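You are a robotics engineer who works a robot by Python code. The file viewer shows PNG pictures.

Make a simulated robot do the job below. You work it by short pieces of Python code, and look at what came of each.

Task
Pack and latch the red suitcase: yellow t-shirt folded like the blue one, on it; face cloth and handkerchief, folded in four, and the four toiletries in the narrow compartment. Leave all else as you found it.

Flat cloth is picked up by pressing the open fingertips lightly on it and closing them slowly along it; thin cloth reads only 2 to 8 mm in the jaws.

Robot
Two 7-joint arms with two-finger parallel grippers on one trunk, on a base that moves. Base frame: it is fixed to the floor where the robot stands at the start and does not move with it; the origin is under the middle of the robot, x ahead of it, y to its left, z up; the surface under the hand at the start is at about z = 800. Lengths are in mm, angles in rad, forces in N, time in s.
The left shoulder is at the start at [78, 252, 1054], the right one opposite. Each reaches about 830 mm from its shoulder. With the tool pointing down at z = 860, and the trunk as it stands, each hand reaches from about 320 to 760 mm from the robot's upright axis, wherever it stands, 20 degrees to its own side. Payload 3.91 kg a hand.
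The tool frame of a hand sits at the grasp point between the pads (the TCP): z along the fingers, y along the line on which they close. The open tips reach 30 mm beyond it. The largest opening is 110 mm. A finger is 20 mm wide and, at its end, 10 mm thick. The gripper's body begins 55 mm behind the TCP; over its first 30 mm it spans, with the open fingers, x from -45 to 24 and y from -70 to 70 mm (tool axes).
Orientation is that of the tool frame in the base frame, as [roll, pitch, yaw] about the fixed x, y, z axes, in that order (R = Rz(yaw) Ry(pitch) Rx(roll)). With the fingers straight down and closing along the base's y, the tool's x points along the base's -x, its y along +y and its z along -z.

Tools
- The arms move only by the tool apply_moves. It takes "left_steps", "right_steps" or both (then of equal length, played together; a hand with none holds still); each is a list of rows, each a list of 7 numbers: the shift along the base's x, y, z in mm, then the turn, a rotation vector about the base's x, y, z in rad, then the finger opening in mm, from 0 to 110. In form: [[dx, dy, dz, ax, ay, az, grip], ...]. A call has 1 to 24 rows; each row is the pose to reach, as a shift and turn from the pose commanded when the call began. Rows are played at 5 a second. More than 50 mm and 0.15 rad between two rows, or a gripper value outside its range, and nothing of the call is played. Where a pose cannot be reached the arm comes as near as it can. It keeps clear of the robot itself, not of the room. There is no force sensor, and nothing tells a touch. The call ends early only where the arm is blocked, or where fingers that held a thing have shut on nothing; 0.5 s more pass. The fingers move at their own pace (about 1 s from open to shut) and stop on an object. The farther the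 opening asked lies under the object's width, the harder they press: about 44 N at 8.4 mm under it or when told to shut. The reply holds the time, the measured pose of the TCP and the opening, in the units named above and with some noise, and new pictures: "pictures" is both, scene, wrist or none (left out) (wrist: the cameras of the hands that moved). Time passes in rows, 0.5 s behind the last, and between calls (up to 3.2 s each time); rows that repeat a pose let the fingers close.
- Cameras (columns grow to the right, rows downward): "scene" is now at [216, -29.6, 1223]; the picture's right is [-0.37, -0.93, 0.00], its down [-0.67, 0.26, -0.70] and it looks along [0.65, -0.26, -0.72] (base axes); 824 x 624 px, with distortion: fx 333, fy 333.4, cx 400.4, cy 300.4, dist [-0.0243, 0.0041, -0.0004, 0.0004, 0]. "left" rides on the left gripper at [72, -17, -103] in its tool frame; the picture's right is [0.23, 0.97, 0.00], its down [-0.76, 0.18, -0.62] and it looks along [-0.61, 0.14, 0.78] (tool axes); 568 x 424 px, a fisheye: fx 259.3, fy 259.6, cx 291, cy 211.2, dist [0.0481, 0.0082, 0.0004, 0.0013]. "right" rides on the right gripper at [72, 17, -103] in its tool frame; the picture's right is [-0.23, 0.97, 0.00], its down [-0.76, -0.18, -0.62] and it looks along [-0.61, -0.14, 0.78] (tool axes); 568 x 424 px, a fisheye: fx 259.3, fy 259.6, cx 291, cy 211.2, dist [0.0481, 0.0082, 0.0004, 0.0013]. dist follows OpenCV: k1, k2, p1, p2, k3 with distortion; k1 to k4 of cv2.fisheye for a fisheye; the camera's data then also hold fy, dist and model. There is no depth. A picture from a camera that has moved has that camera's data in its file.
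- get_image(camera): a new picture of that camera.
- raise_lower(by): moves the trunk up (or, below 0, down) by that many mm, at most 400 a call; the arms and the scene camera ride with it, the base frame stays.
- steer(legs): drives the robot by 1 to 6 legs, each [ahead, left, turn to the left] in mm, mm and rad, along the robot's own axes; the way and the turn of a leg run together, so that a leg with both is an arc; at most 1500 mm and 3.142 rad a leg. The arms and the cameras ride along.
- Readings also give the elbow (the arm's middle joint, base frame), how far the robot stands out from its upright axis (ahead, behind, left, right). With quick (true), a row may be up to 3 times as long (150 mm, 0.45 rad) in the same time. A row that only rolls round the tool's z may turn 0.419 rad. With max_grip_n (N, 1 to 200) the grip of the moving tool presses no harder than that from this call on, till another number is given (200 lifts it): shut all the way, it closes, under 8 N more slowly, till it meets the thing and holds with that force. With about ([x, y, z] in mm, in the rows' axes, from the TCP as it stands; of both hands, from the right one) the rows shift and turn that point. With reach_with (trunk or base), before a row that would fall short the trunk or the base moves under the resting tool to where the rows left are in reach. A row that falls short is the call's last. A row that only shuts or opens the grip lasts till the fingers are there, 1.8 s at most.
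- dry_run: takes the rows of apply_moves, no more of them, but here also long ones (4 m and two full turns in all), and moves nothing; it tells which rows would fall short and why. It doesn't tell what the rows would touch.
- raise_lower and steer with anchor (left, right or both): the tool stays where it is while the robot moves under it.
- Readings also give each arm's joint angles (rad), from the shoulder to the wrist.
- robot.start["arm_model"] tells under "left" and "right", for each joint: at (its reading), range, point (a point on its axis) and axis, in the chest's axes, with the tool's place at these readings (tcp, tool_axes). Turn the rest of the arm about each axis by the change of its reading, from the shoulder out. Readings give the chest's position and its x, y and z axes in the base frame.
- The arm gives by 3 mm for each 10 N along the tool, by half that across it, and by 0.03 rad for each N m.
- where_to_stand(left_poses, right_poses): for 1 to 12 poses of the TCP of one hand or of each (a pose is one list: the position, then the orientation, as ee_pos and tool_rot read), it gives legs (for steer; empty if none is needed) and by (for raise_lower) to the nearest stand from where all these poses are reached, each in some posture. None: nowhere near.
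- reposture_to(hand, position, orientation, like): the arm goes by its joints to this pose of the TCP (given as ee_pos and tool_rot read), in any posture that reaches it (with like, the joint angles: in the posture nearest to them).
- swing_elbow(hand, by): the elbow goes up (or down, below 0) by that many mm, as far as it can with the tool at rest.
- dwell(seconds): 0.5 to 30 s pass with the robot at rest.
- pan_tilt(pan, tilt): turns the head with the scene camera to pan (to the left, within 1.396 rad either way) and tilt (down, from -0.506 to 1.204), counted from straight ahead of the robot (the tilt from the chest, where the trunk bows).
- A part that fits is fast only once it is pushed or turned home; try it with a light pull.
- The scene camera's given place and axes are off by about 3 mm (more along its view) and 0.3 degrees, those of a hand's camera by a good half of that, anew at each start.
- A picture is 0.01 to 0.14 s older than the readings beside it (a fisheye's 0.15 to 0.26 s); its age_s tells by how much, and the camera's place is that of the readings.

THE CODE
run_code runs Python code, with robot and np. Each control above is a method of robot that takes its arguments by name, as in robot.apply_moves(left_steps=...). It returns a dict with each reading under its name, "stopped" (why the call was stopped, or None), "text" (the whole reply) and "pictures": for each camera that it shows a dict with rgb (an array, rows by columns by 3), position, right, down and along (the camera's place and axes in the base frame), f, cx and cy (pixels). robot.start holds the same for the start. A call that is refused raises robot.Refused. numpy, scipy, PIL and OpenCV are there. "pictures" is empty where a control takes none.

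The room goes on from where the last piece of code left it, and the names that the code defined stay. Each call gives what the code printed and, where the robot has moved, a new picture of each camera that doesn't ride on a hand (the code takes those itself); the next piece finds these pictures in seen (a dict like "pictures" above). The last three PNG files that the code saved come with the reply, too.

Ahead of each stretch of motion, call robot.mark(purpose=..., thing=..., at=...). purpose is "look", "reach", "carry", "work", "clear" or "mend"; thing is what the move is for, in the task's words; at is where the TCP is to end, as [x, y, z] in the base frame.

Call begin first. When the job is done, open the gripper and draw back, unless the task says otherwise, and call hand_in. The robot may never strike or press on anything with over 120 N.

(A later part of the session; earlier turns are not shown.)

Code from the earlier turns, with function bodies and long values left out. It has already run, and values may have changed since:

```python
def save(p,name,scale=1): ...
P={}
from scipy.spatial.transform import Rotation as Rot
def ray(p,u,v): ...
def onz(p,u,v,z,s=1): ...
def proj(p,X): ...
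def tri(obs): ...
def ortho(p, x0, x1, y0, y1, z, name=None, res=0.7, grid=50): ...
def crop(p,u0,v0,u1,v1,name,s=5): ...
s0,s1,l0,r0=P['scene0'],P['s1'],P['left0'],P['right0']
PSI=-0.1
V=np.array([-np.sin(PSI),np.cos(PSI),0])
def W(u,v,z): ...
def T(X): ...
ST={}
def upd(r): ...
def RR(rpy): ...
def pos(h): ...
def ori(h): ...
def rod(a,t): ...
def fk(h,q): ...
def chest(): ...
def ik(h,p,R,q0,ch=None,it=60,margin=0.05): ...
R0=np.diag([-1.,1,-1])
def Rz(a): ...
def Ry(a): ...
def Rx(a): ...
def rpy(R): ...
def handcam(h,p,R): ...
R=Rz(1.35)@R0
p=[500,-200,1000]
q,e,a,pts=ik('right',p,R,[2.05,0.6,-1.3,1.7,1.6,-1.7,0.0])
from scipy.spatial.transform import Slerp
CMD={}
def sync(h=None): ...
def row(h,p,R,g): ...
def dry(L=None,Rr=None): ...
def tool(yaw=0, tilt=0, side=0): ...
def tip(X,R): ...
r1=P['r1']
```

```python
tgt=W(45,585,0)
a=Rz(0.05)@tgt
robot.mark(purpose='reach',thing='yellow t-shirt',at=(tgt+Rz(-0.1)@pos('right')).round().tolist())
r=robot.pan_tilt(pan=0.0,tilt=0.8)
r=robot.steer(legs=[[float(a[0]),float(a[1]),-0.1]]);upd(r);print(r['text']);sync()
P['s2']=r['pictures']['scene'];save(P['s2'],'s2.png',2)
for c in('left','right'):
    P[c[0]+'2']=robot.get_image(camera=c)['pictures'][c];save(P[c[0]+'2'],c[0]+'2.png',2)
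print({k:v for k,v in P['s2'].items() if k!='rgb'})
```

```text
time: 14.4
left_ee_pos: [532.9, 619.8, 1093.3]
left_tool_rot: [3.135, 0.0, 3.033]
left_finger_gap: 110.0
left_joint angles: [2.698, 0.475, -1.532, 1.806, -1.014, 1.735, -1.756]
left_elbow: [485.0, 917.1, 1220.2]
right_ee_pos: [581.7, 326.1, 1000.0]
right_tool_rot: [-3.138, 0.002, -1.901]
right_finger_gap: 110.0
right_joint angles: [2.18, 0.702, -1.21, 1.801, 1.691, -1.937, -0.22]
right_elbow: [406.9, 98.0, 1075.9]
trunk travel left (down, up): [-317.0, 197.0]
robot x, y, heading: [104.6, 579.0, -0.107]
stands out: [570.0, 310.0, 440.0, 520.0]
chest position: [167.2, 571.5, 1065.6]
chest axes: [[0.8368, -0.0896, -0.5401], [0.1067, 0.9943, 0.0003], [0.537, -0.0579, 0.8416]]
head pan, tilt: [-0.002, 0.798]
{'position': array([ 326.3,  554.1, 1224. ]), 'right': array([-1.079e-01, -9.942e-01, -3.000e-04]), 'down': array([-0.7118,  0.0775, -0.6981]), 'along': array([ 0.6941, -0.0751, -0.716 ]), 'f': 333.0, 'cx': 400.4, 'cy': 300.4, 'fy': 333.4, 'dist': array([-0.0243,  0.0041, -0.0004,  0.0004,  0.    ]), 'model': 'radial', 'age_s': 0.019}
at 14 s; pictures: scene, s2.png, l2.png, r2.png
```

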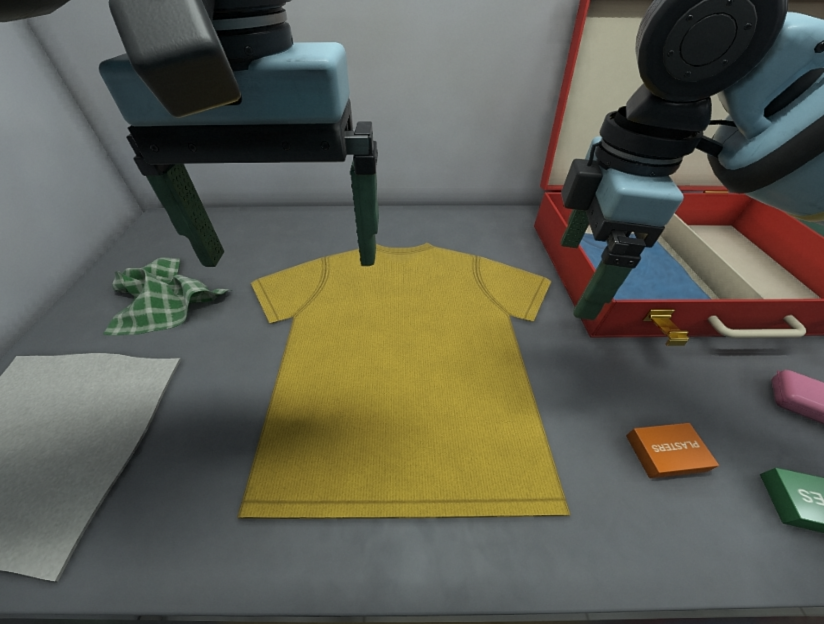

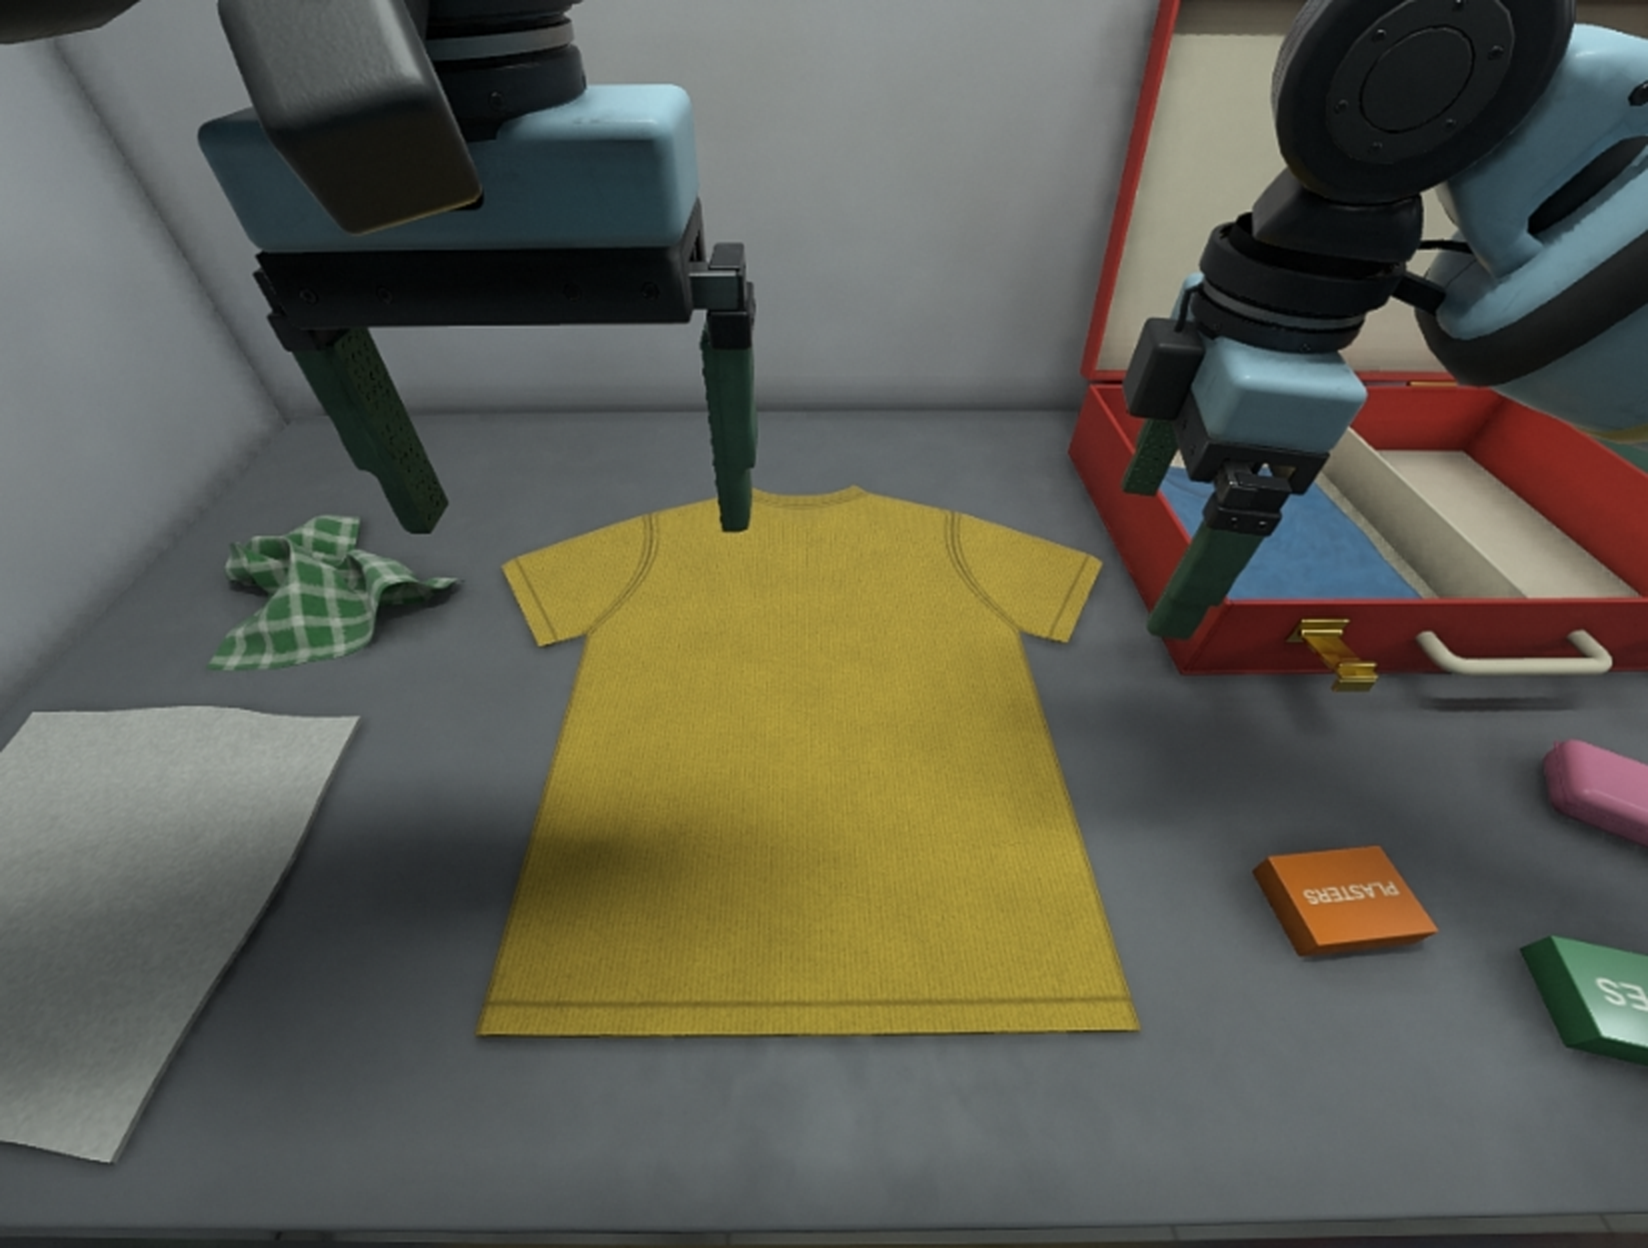

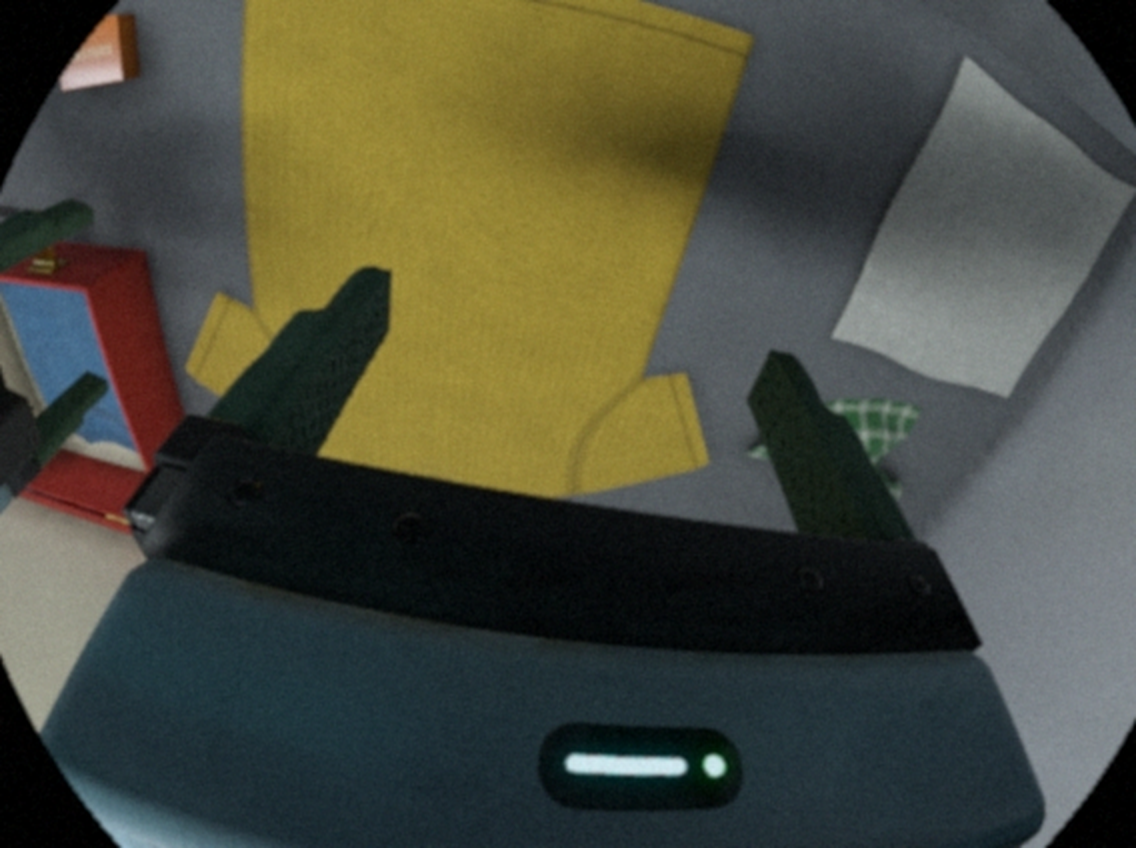

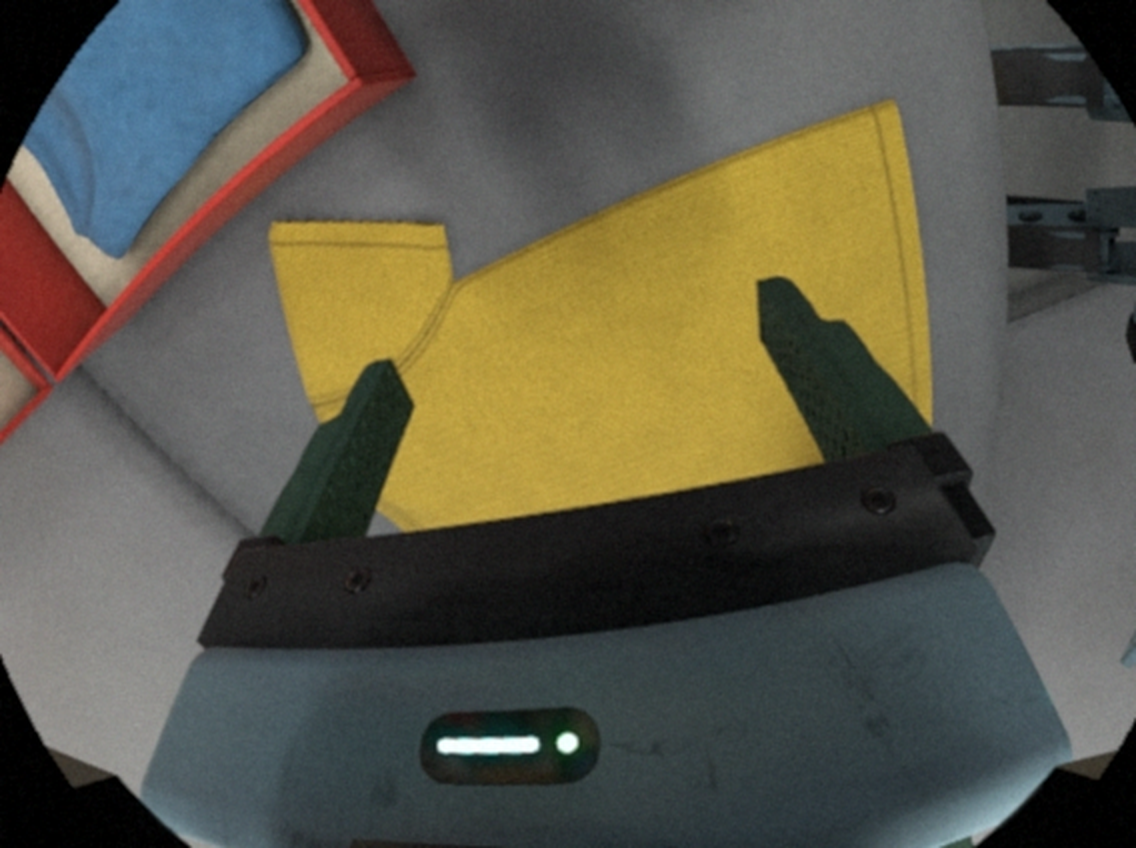

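```python
s2,l2,r2=P['s2'],P['l2'],P['r2']
def tt(n,obs):
    X,e=tri(obs);print(n,T(X),e)
tt('hemR s1s2',[(s1,790,682,2),(s2,1139,1029,2)])
tt('hemL s1s2',[(s1,639,474,2),(s2,477,1035,2)])
tt('hemR s2r2',[(r2,896,100,2),(s2,1139,1029,2)])
tt('hemL s2l2',[(l2,754,37,2),(s2,477,1035,2)])
tt('slvL up s1s2',[(s1,859,373,2),(s2,501,566,2)])
tt('slvL up s2l2',[(l2,709,464,2),(s2,501,566,2)])
tt('slvL lo s1s2',[(s1,823,404,2),(s2,538,645,2)])
tt('slvR lo s1s2',[(s1,1064,594,2),(s2,1067,641,2)])
tt('slvR lo r2s2',[(r2,445,226,2),(s2,1067,641,2)])
tt('slvR up r2s2',[(r2,271,223,2),(s2,1103,563,2)])
tt('armpit R',[(s1,1049,568,2),(s2,1020,632,2),(r2,455,286,2)])
tt('collar R',[(s1,1096,456,2),(s2,855,486,2)])
tt('cloth nr',[(s1,553,426,2),(s2,114,1163,2),(l2,966,57,2)])
tt('cloth fr',[(s1,738,382,2),(s2,361,717,2),(l2,832,336,2)])
tt('cloth fl',[(s1,673,323,2),(s2,32,713,2),(l2,1007,397,2)])
tt('case FL bot',[(s0,308,716,2),(s1,1111,667,2),(s2,1181,674,2),(r2,415,74,2)])
tt('case FL top',[(s0,246,647,2),(s1,1143,596,2),(r2,356,85,2)])
tt('case BL top',[(s1,1368,482,2),(s2,1090,383,2),(r2,57,381,2)])
tt('floor BL',[(s1,1328,550,2),(r2,108,308,2)])
tt('plasters',[(s0,199,923,2),(s2,1269,857,2),(s1,956,714,2)])
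for z in(815,825,835): print(z,[T(onz(r2,*q,z,2)) for q in[(308,45),(120,258),(74,229)]],T(onz(s0,590,465,z,2)),T(onz(s1,1325,577,z,2)),T(onz(s0,600,576,z,2)))
for z in (802,806):
  print(z,[T(onz(s2,*q,z,2))[:2].tolist() for q in[(1139,1029),(477,1035),(1020,632),(585,636),(1067,641),(1103,563),(538,645),(501,566),(855,486),(805,495),(955,511)]])
```

```text
hemR s1s2 [351.2 398.6 803.6] [0.1, 0.1]
hemL s1s2 [350.9 759.1 805.9] [0.3, 0.3]
hemR s2r2 [351.3 397.3 801.2] [0.4, 0.4]
hemL s2l2 [346.6 756.7 821. ] [3.8, 3.8]
slvL up s1s2 [726.1 860.3 805. ] [0.0, 0.0]
slvL up s2l2 [729.1 865.6 801.5] [3.1, 3.1]
slvL lo s1s2 [626.4 798.  807.9] [0.2, 0.2]
slvR lo s1s2 [626.7 361.4 806.7] [1.3, 1.3]
slvR lo r2s2 [627.1 360.1 806.5] [1.4, 1.4]
slvR up r2s2 [727.  296.9 803. ] [0.5, 0.5]
armpit R [641.9 396.3 804.5] [0.8, 1.0, 0.8]
collar R [848.4 522.5 804.5] [0.1, 0.1]
cloth nr [292.4 923.1 809.2] [2.1, 4.7, 6.7]
cloth fr [554.3 917.5 808.2] [2.3, 4.1, 6.3]
cloth fl [ 559.3 1178.8  808.2] [2.9, 4.2, 7.0]
case FL bot [594.9 276.4 803.4] [0.4, 0.7, 0.6, 0.8]
case FL top [595.7 277.  883.4] [1.0, 1.7, 0.8]
case BL top [910.9 276.5 885.8] [0.7, 2.8, 3.0]
floor BL [872.8 262.4 830.2] [1.6, 1.6]
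plasters [437.1 293.8 822.7] [0.7, 0.4, 0.8]
815 [array([632.9, 229.6, 815. ]), array([846.5, 241. , 815. ]), array([868., 198., 815.])] [856.2  46.8 815. ] [852.2 247.  815. ] [678.   48.1 815. ]
825 [array([628.8, 232.5, 825. ]), array([834.9, 243.6, 825. ]), array([855.6, 202.1, 825. ])] [840.5  45.5 825. ] [836.  243.1 825. ] [666.8  46.7 825. ]
835 [array([624.6, 235.5, 835. ]), array([823.3, 246.2, 835. ]), array([843.3, 206.2, 835. ])] [824.9  44.2 835. ] [819.7 239.2 835. ] [655.5  45.4 835. ]
802 [[351.4, 398.0], [351.4, 760.8], [642.9, 395.4], [641.4, 763.8], [632.4, 358.2], [728.7, 296.2], [631.7, 801.1], [729.3, 862.2], [851.7, 522.1], [836.2, 575.6], [808.1, 422.7]]
806 [[350.6, 399.7], [350.6, 759.1], [639.3, 397.2], [637.9, 762.1], [629.0, 360.3], [724.3, 299.0], [628.3, 799.0], [725.0, 859.5], [846.1, 522.7], [830.9, 575.7], [803.0, 424.3]]
at 14 s; pictures: none, as the robot has not moved
```

```python
from scipy.interpolate import PchipInterpolator
def TT(yaw=0,tilt=0,side=0): return Rz(PSI)@tool(yaw,tilt,side)
def wp(u,v,z,R,g): return (tip(W(u,v,z),R),R,g)   # by the finger tips, table axes
def tipT(h): return T(pos(h)+30*ori(h)[:,2])
def curve(h,wps,n=400,start=None):
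    ws=[start or CMD[h]]+list(wps);k=np.arange(len(ws));s=np.linspace(0,len(ws)-1,n)
    pp=PchipInterpolator(k,np.array([w[0] for w in ws],float))(s)
    rr=Slerp(k,Rot.from_matrix([w[1] for w in ws]))(s)
    gg=np.interp(s,k,[w[2] for w in ws]);return pp,rr,gg
def plan(L=None,Rr=None,step=35,astep=0.12,ease=True,start={}):
    cs={h:curve(h,w,start=start.get(h)) for h,w in(('left',L),('right',Rr)) if w}
    d=np.zeros(399)
    for pp,rr,gg in cs.values():
        d=np.maximum(d,np.linalg.norm(np.diff(pp,axis=0),axis=1)/step)
        d=np.maximum(d,(rr[1:]*rr[:-1].inv()).magnitude()/astep)
    c=np.r_[0,np.cumsum(d+1e-9)];tot=c[-1]
    if ease and tot>2.5:
        n=int(np.ceil(tot+1));w=np.ones(n);w[0]=.55;w[-1]=.45
    else: n=max(1,int(np.ceil(tot)));w=np.ones(n)
    idx=np.clip(np.searchsorted(c,np.cumsum(w)/w.sum()*tot),0,399);idx[-1]=399
    return {h:[(pp[i],rr[int(i)].as_matrix(),gg[i]) for i in idx] for h,(pp,rr,gg) in cs.items()}
def dryp(pl):
    n=len(next(iter(pl.values())));ii=sorted(set(np.linspace(0,n-1,min(n,24)).round().astype(int)))
    return dry([pl['left'][i] for i in ii] if 'left' in pl else None,[pl['right'][i] for i in ii] if 'right' in pl else None)
def report(hs=('left','right')):
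    for h in hs:
        e=pos(h)-CMD[h][0];a=Rot.from_matrix(ori(h)@CMD[h][1].T).as_rotvec()
        print(h,'tip',tipT(h),'err',T(e),a.round(3),'gap',ST[h+'_finger_gap'],'q',np.round(ST[h+'_joint angles'],2).tolist())
def play(pl,check=True,quiet=False,**kw):
    if check:
        t=dryp(pl)
        if 'every row is in reach' not in t or 'short' in t: print('NOT PLAYED:',t);return False
    n=len(next(iter(pl.values())));nch=int(np.ceil(n/24));b=np.linspace(0,n,nch+1).round().astype(int)
    for i0,i1 in zip(b[:-1],b[1:]):
        r=robot.apply_moves(**{h+'_steps':[row(h,*w) for w in ws[i0:i1]] for h,ws in pl.items()},**kw);upd(r)
        if r['stopped'] or 'short' in r['text']:
            print('STOPPED',r['stopped'],r['text']);
            for h in pl: CMD[h]=(pos(h),ori(h),pl[h][i1-1][2])
            return False
        for h,ws in pl.items(): CMD[h]=ws[i1-1]
    if not quiet: report(list(pl))
    return True
def cat(*pls): return {h:sum([p[h] for p in pls],[]) for h in pls[0]}
def ends(pl): return {h:w[-1] for h,w in pl.items()}
NP=[0]
def snap(*cs,scale=2):
    for c in cs:
        p=robot.get_image(camera=c)['pictures'][c];NP[0]+=1;P[c[0]]=p;P[c[0]+'_%d'%NP[0]]=p;save(p,c+'.png',scale);print('pic',c[0]+'_%d'%NP[0])
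def orthoT(p,u0,u1,v0,v1,z,name,res=0.6,grid=50):
    q=dict(p);M=Rz(-PSI)
    for k in('position','right','down','along'): q[k]=M@np.asarray(p[k])
    return ortho(q,u0,u1,v0,v1,z,name,res,grid)
VC=579
Rn=TT();Rf=TT(0,0.25)
pl=plan([wp(420,540,980,Rn,70),wp(385,VC-154,830,Rn,40)],[wp(630,365,930,TT(0.4,0.15),70),wp(690,358,830,Rf,40)],step=42,astep=0.13)
print(len(pl['left']))
robot.mark(purpose='reach',thing='yellow t-shirt, right sleeve and hem corner',at=pl['right'][-1][0].round().tolist())
if play(pl): snap('scene','left','right')
```

```text
13
left tip [385.8 425.9 829.5] err [ 0.9  0.8 -0.5] [0.005 0.003 0.   ] gap 39.9 q [2.19, -0.24, -1.62, 1.61, -1.52, 1.51, -1.29]
right tip [690.  357.8 829.9] err [-0.  -0.1 -0.1] [-0.003  0.    -0.   ] gap 39.9 q [2.06, 0.65, -1.49, 1.49, 1.32, -1.43, 0.84]
pic s_1
pic l_2
pic r_3
at 18 s; pictures: scene, scene.png, left.png, right.png
```

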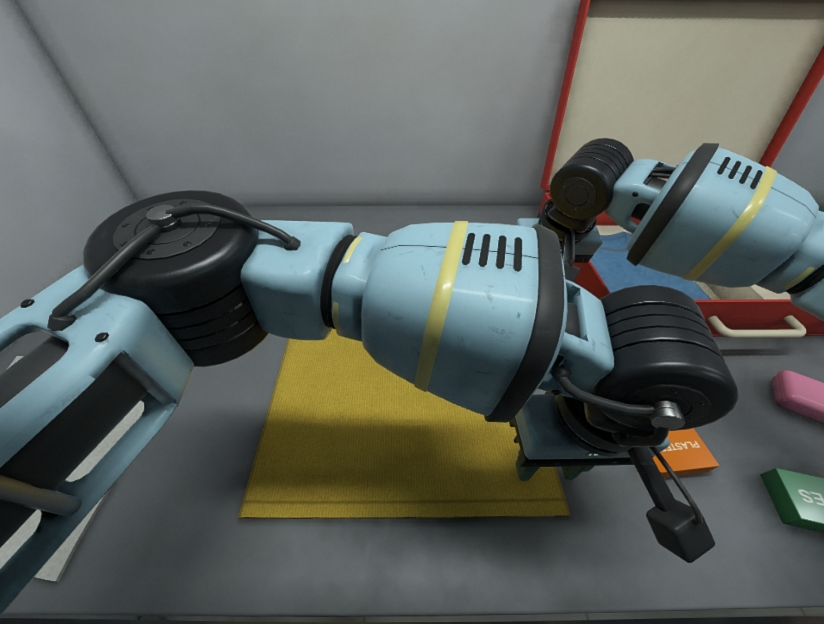

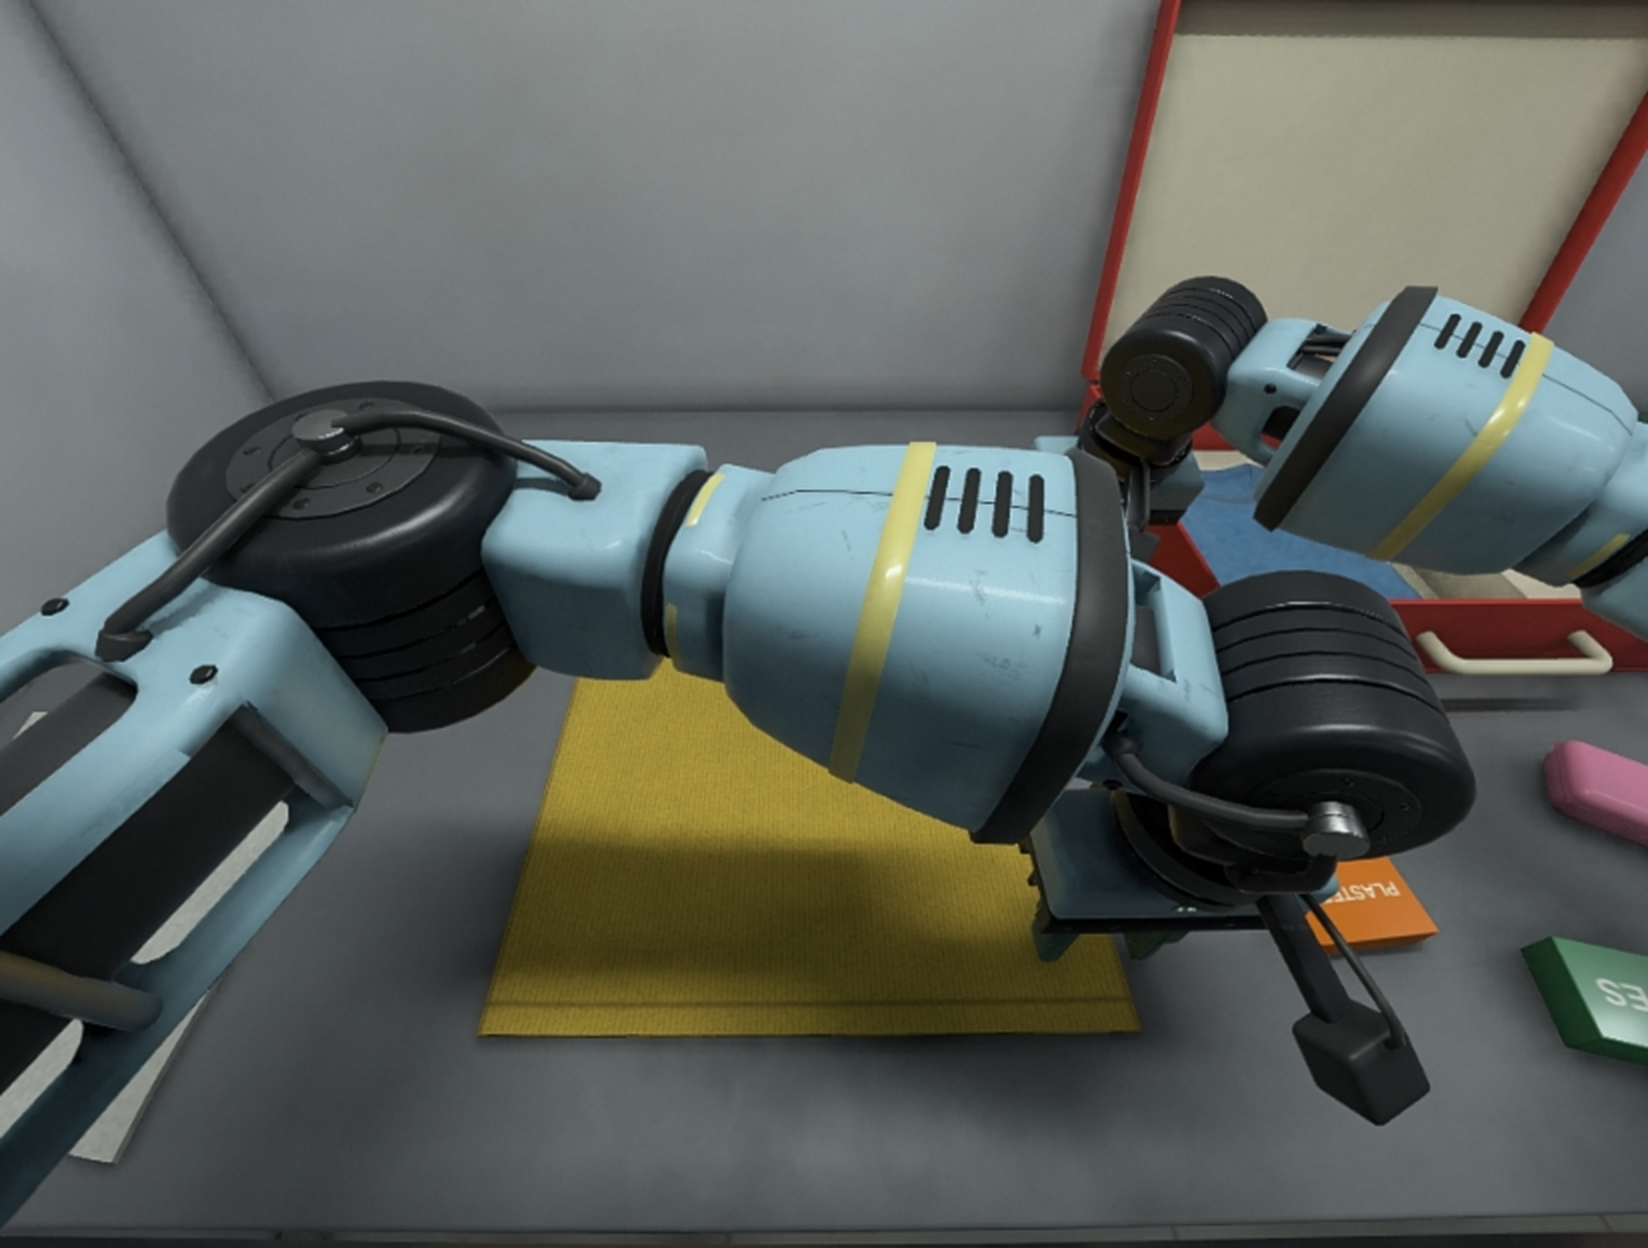

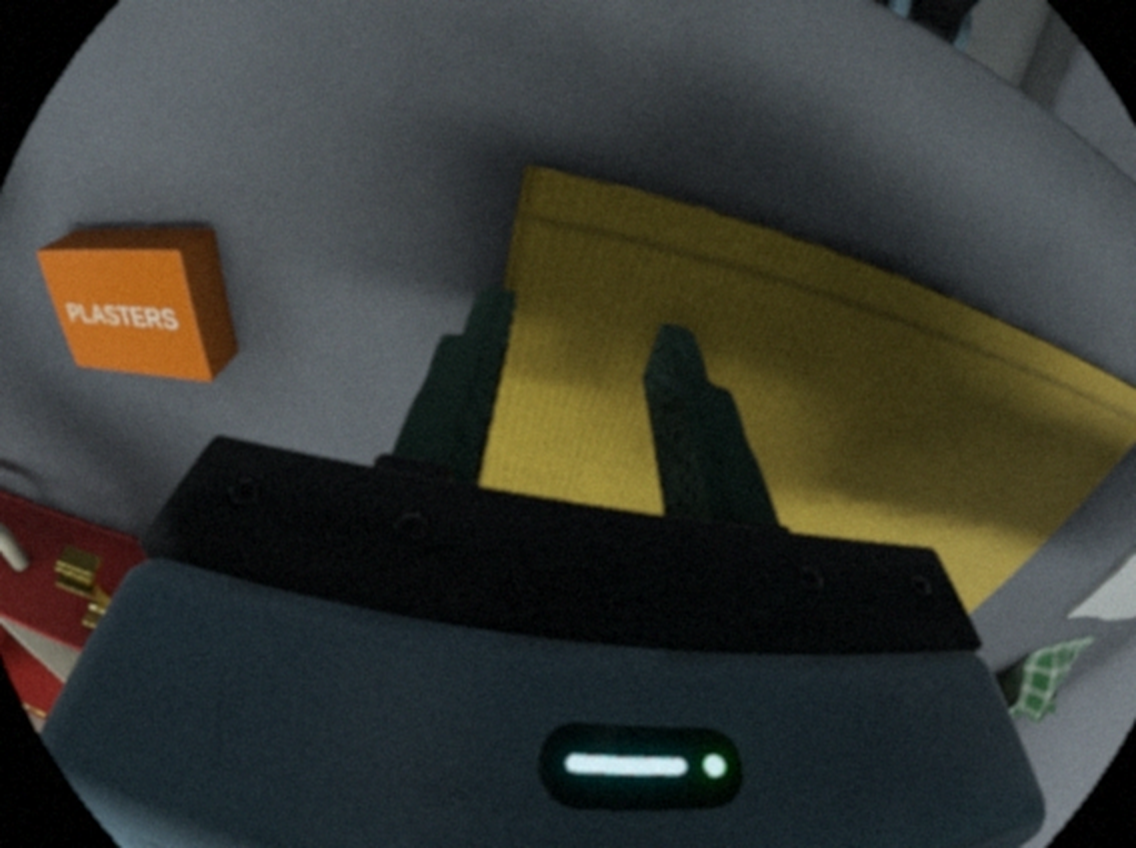

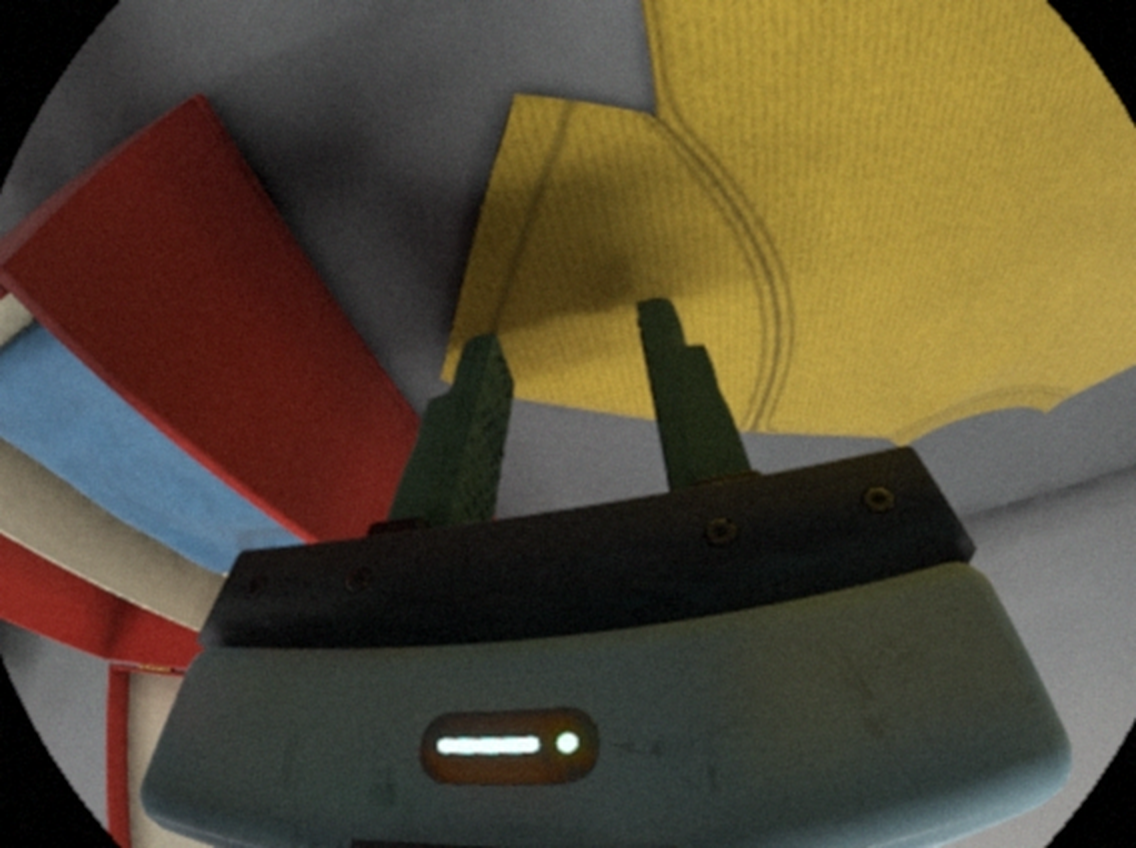

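```python
l,rr_=P['l'],P['r']
print('L hem corner',T(onz(l,528,167,804,2)),'edge',T(onz(l,506,285,804,2)))
print('R cuff lo',T(onz(rr_,515,95,805,2)),'cuff up',T(onz(rr_,441,378,805,2)),'armpit',T(onz(rr_,654,113,805,2)),'case',T(onz(rr_,201,95,802,2)),'collar',T(onz(rr_,902,446,804,2)))
def fingers(h,p):
    g=ST[h+'_finger_gap'];return [(proj(p,pos(h)+ori(h)@np.array([x,s*(g/2+y),30]))[0]*2+.5).round().tolist() for s in(-1,1) for x,y in((10,0),(10,10),(-10,0))]
print(fingers('left',l));print(fingers('right',rr_));print(fingers('left',P['s']))
crop(l,220,120,390,260,'c1.png',7);crop(rr_,200,120,390,260,'c2.png',7);crop(P['s'],490,430,610,500,'c3.png',8)
```

```text
L hem corner [345.3 400.3 804. ] edge [385.  400.4 804. ]
R cuff lo [624.9 357.  805. ] cuff up [718.3 297.1 805. ] armpit [638.1 390.6 805. ] case [592.7 275.2 802. ] collar [835.2 510.4 804. ]
[[520.0, 295.0], [485.0, 289.0], [509.0, 355.0], [656.0, 325.0], [689.0, 332.0], [637.0, 380.0]]
[[505.0, 323.0], [473.0, 331.0], [525.0, 379.0], [642.0, 294.0], [677.0, 288.0], [653.0, 354.0]]
[[1128.0, 966.0], [1146.0, 966.0], [1116.0, 928.0], [1056.0, 968.0], [1037.0, 968.0], [1046.0, 929.0]]
at 18 s; pictures: c1.png, c2.png, c3.png
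```

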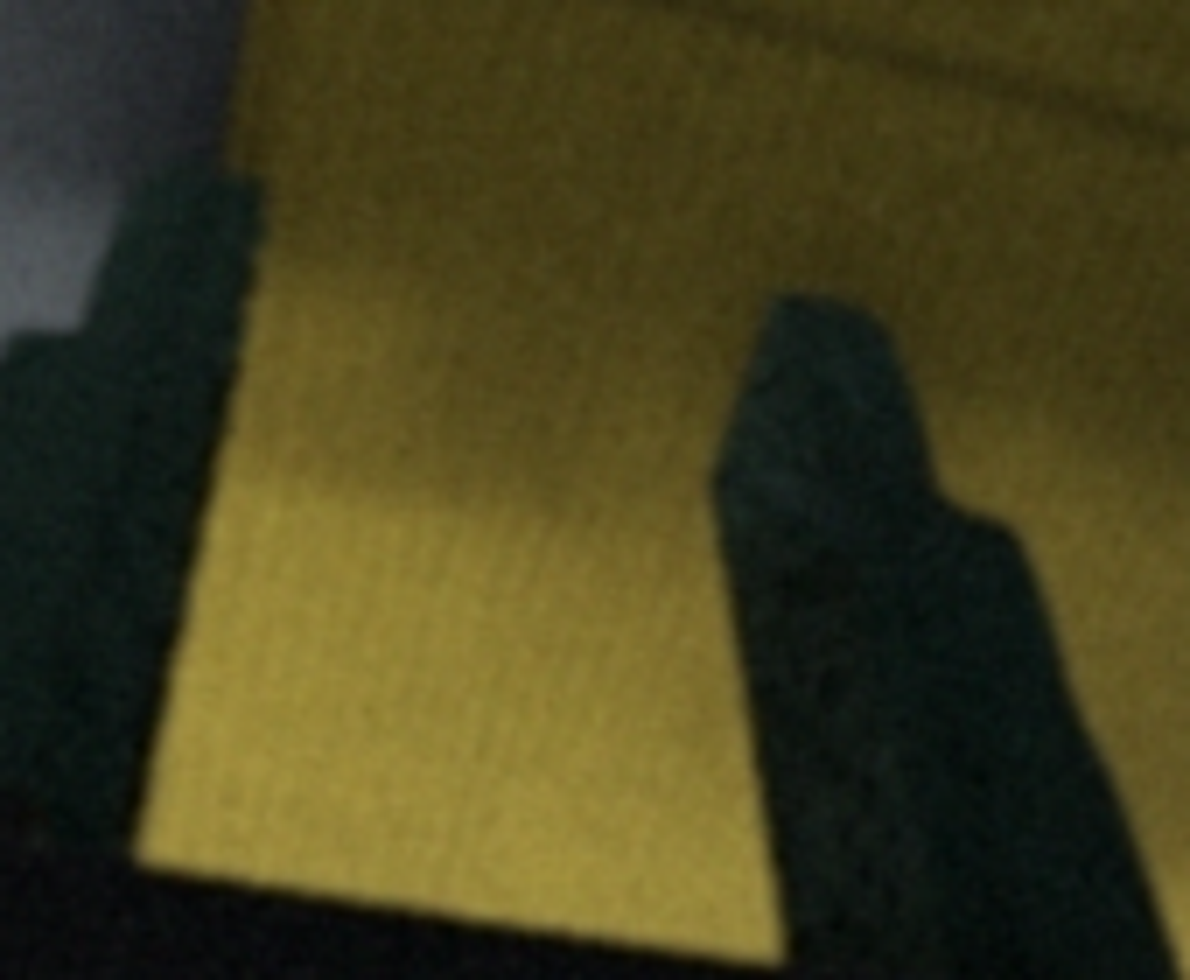

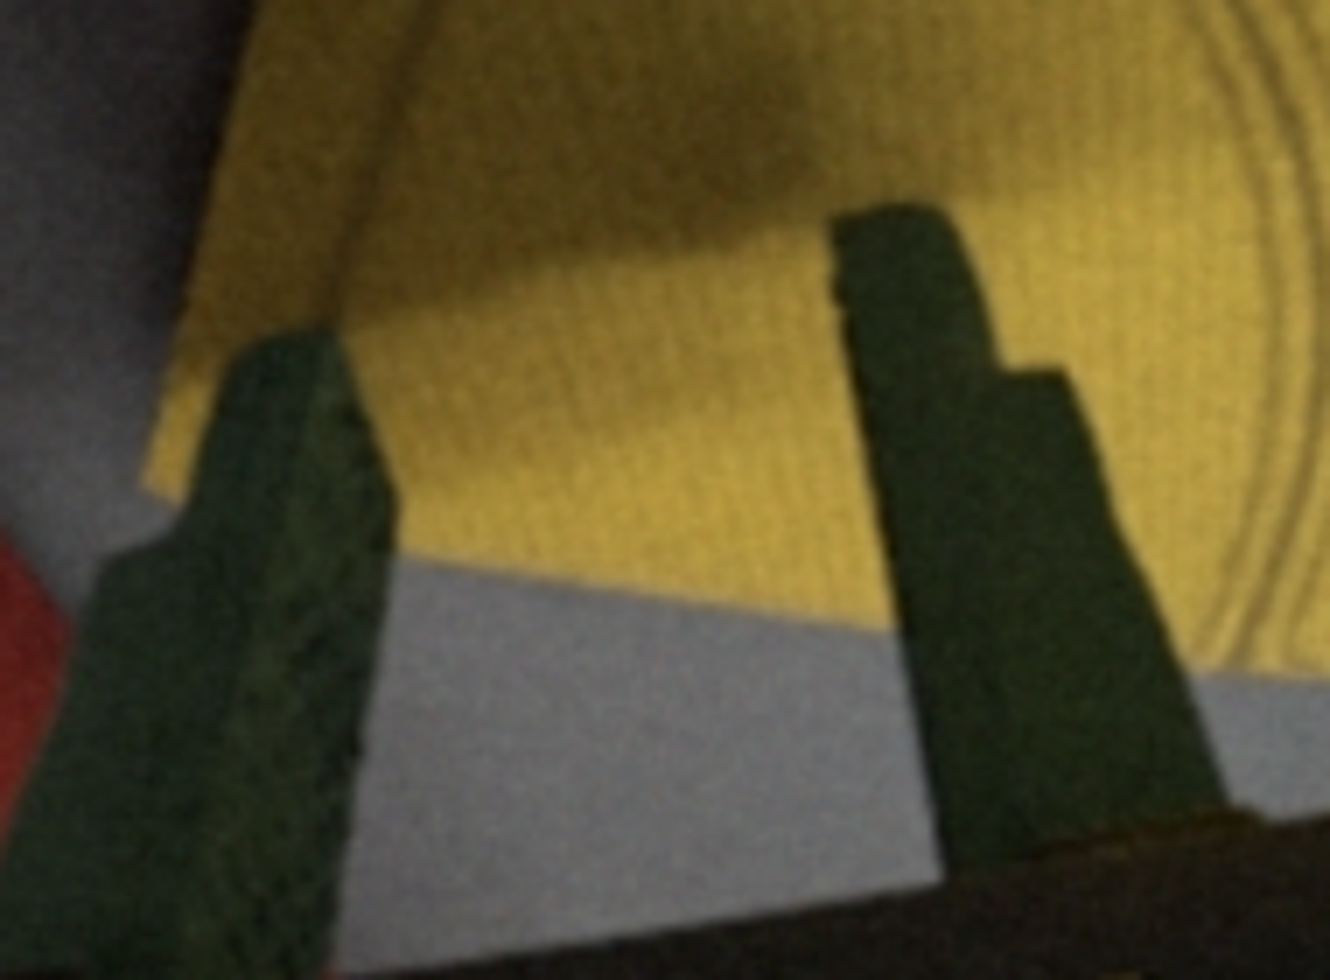

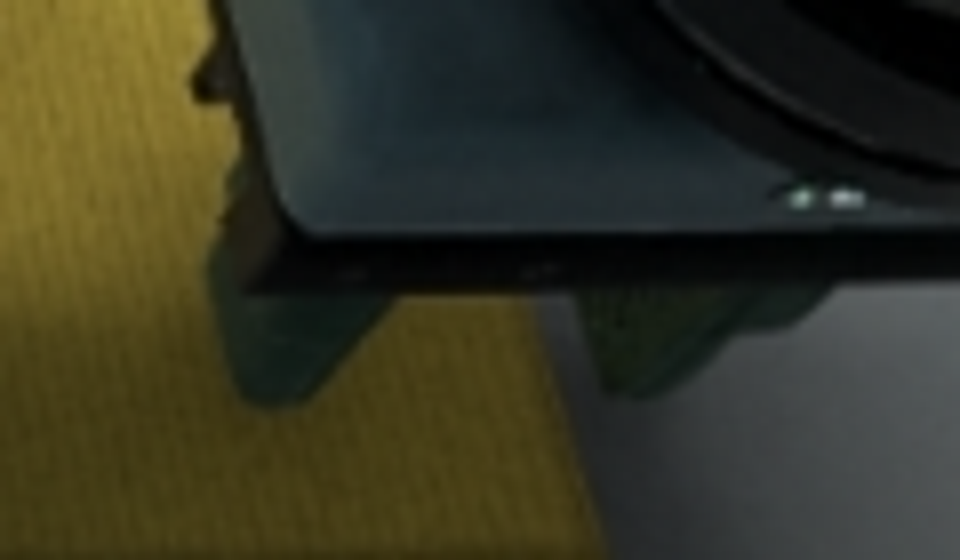

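```python
robot.mark(purpose='reach',thing='yellow t-shirt, right sleeve and hem corner',at=W(684,357,832).round().tolist())
pl=plan([wp(382,427,801,Rn,40)],[wp(688,357,802,Rf,40)],step=8)
play(pl)
```

```text
left tip [382.4 427.4 804.9] err [0.4 0.3 3.9] [ 0.004 -0.     0.002] gap 39.9 q [2.15, -0.24, -1.67, 1.62, -1.56, 1.47, -1.27]
right tip [687.3 357.2 802.2] err [-0.8  0.4  0.2] [-0.004 -0.001 -0.   ] gap 39.9 q [2.02, 0.66, -1.5, 1.49, 1.28, -1.39, 0.84]
at 20 s; pictures: scene
```

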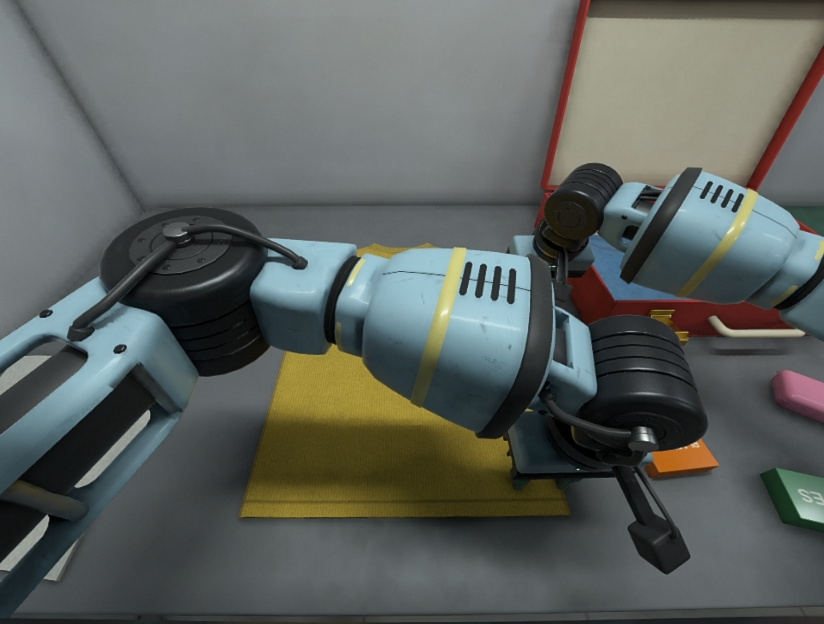

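```python
pl=plan([wp(382,427,802.5,Rn,40)],[wp(688,357,798,Rf,40)],step=8)
play(pl); snap('left','right',scale=1)
```

```text
left tip [382.4 427.3 805. ] err [0.4 0.2 2.5] [ 0.004 -0.     0.002] gap 39.9 q [2.15, -0.24, -1.67, 1.62, -1.56, 1.47, -1.27]
right tip [687.8 357.6 800.8] err [-0.2  0.7  2.8] [-0.004 -0.001 -0.   ] gap 39.9 q [2.01, 0.65, -1.5, 1.49, 1.28, -1.39, 0.84]
pic l_4
pic r_5
at 20 s; pictures: scene, left.png, right.png
```

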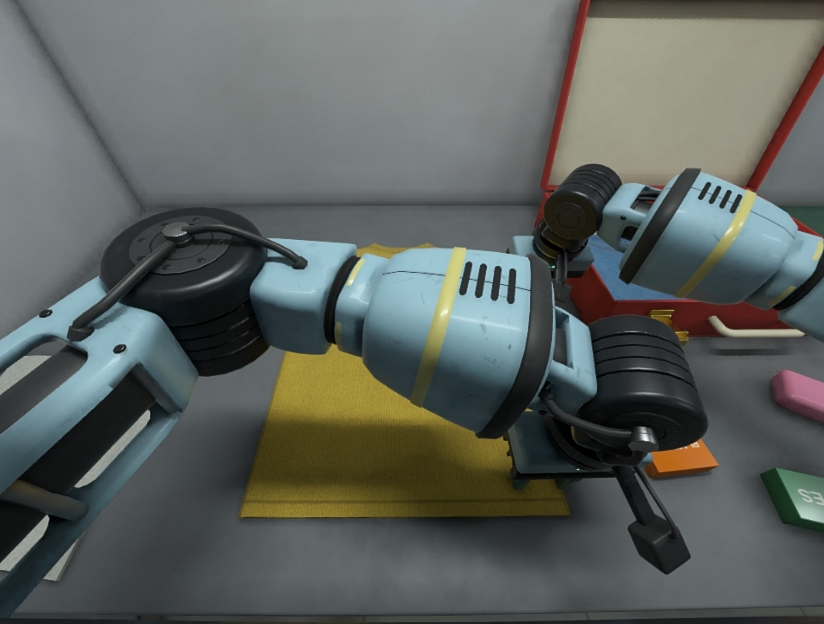

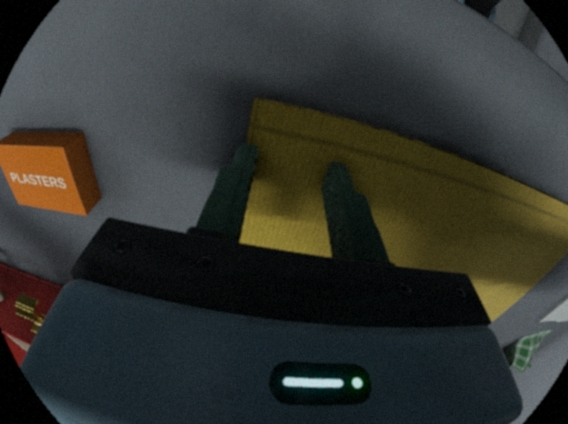

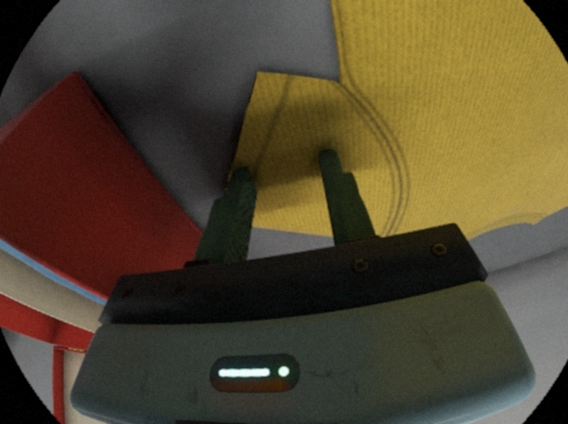

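```python
def closing(h,shiftdir=None,frac=1.0,gend=8,dg=4):
    p,R,g0=CMD[h];out=[]
    gs=list(np.arange(g0-dg,0.1,-dg))+[0,0]
    for g in gs:
        s=(g0-max(g,gend))/2*frac
        out.append((p+(s*np.asarray(shiftdir) if shiftdir is not None else 0),R,float(g)))
    return out
robot.mark(purpose='work',thing='yellow t-shirt, pinch the right side',at=W(680,373,828).round().tolist())
play({'left':closing('left',V),'right':closing('right',V)}); snap('left','right')
```

```text
left tip [381.8 443.  805.1] err [-0.   0.1  2.6] [-0.003  0.004 -0.005] gap 2.9 q [2.15, -0.19, -1.67, 1.69, -1.57, 1.46, -1.26]
right tip [688.3 373.7 801. ] err [0.2 0.7 3. ] [-0.001 -0.002 -0.002] gap 2.9 q [2.01, 0.62, -1.49, 1.48, 1.27, -1.4, 0.87]
pic l_6
pic r_7
at 23 s; pictures: scene, left.png, right.png
```

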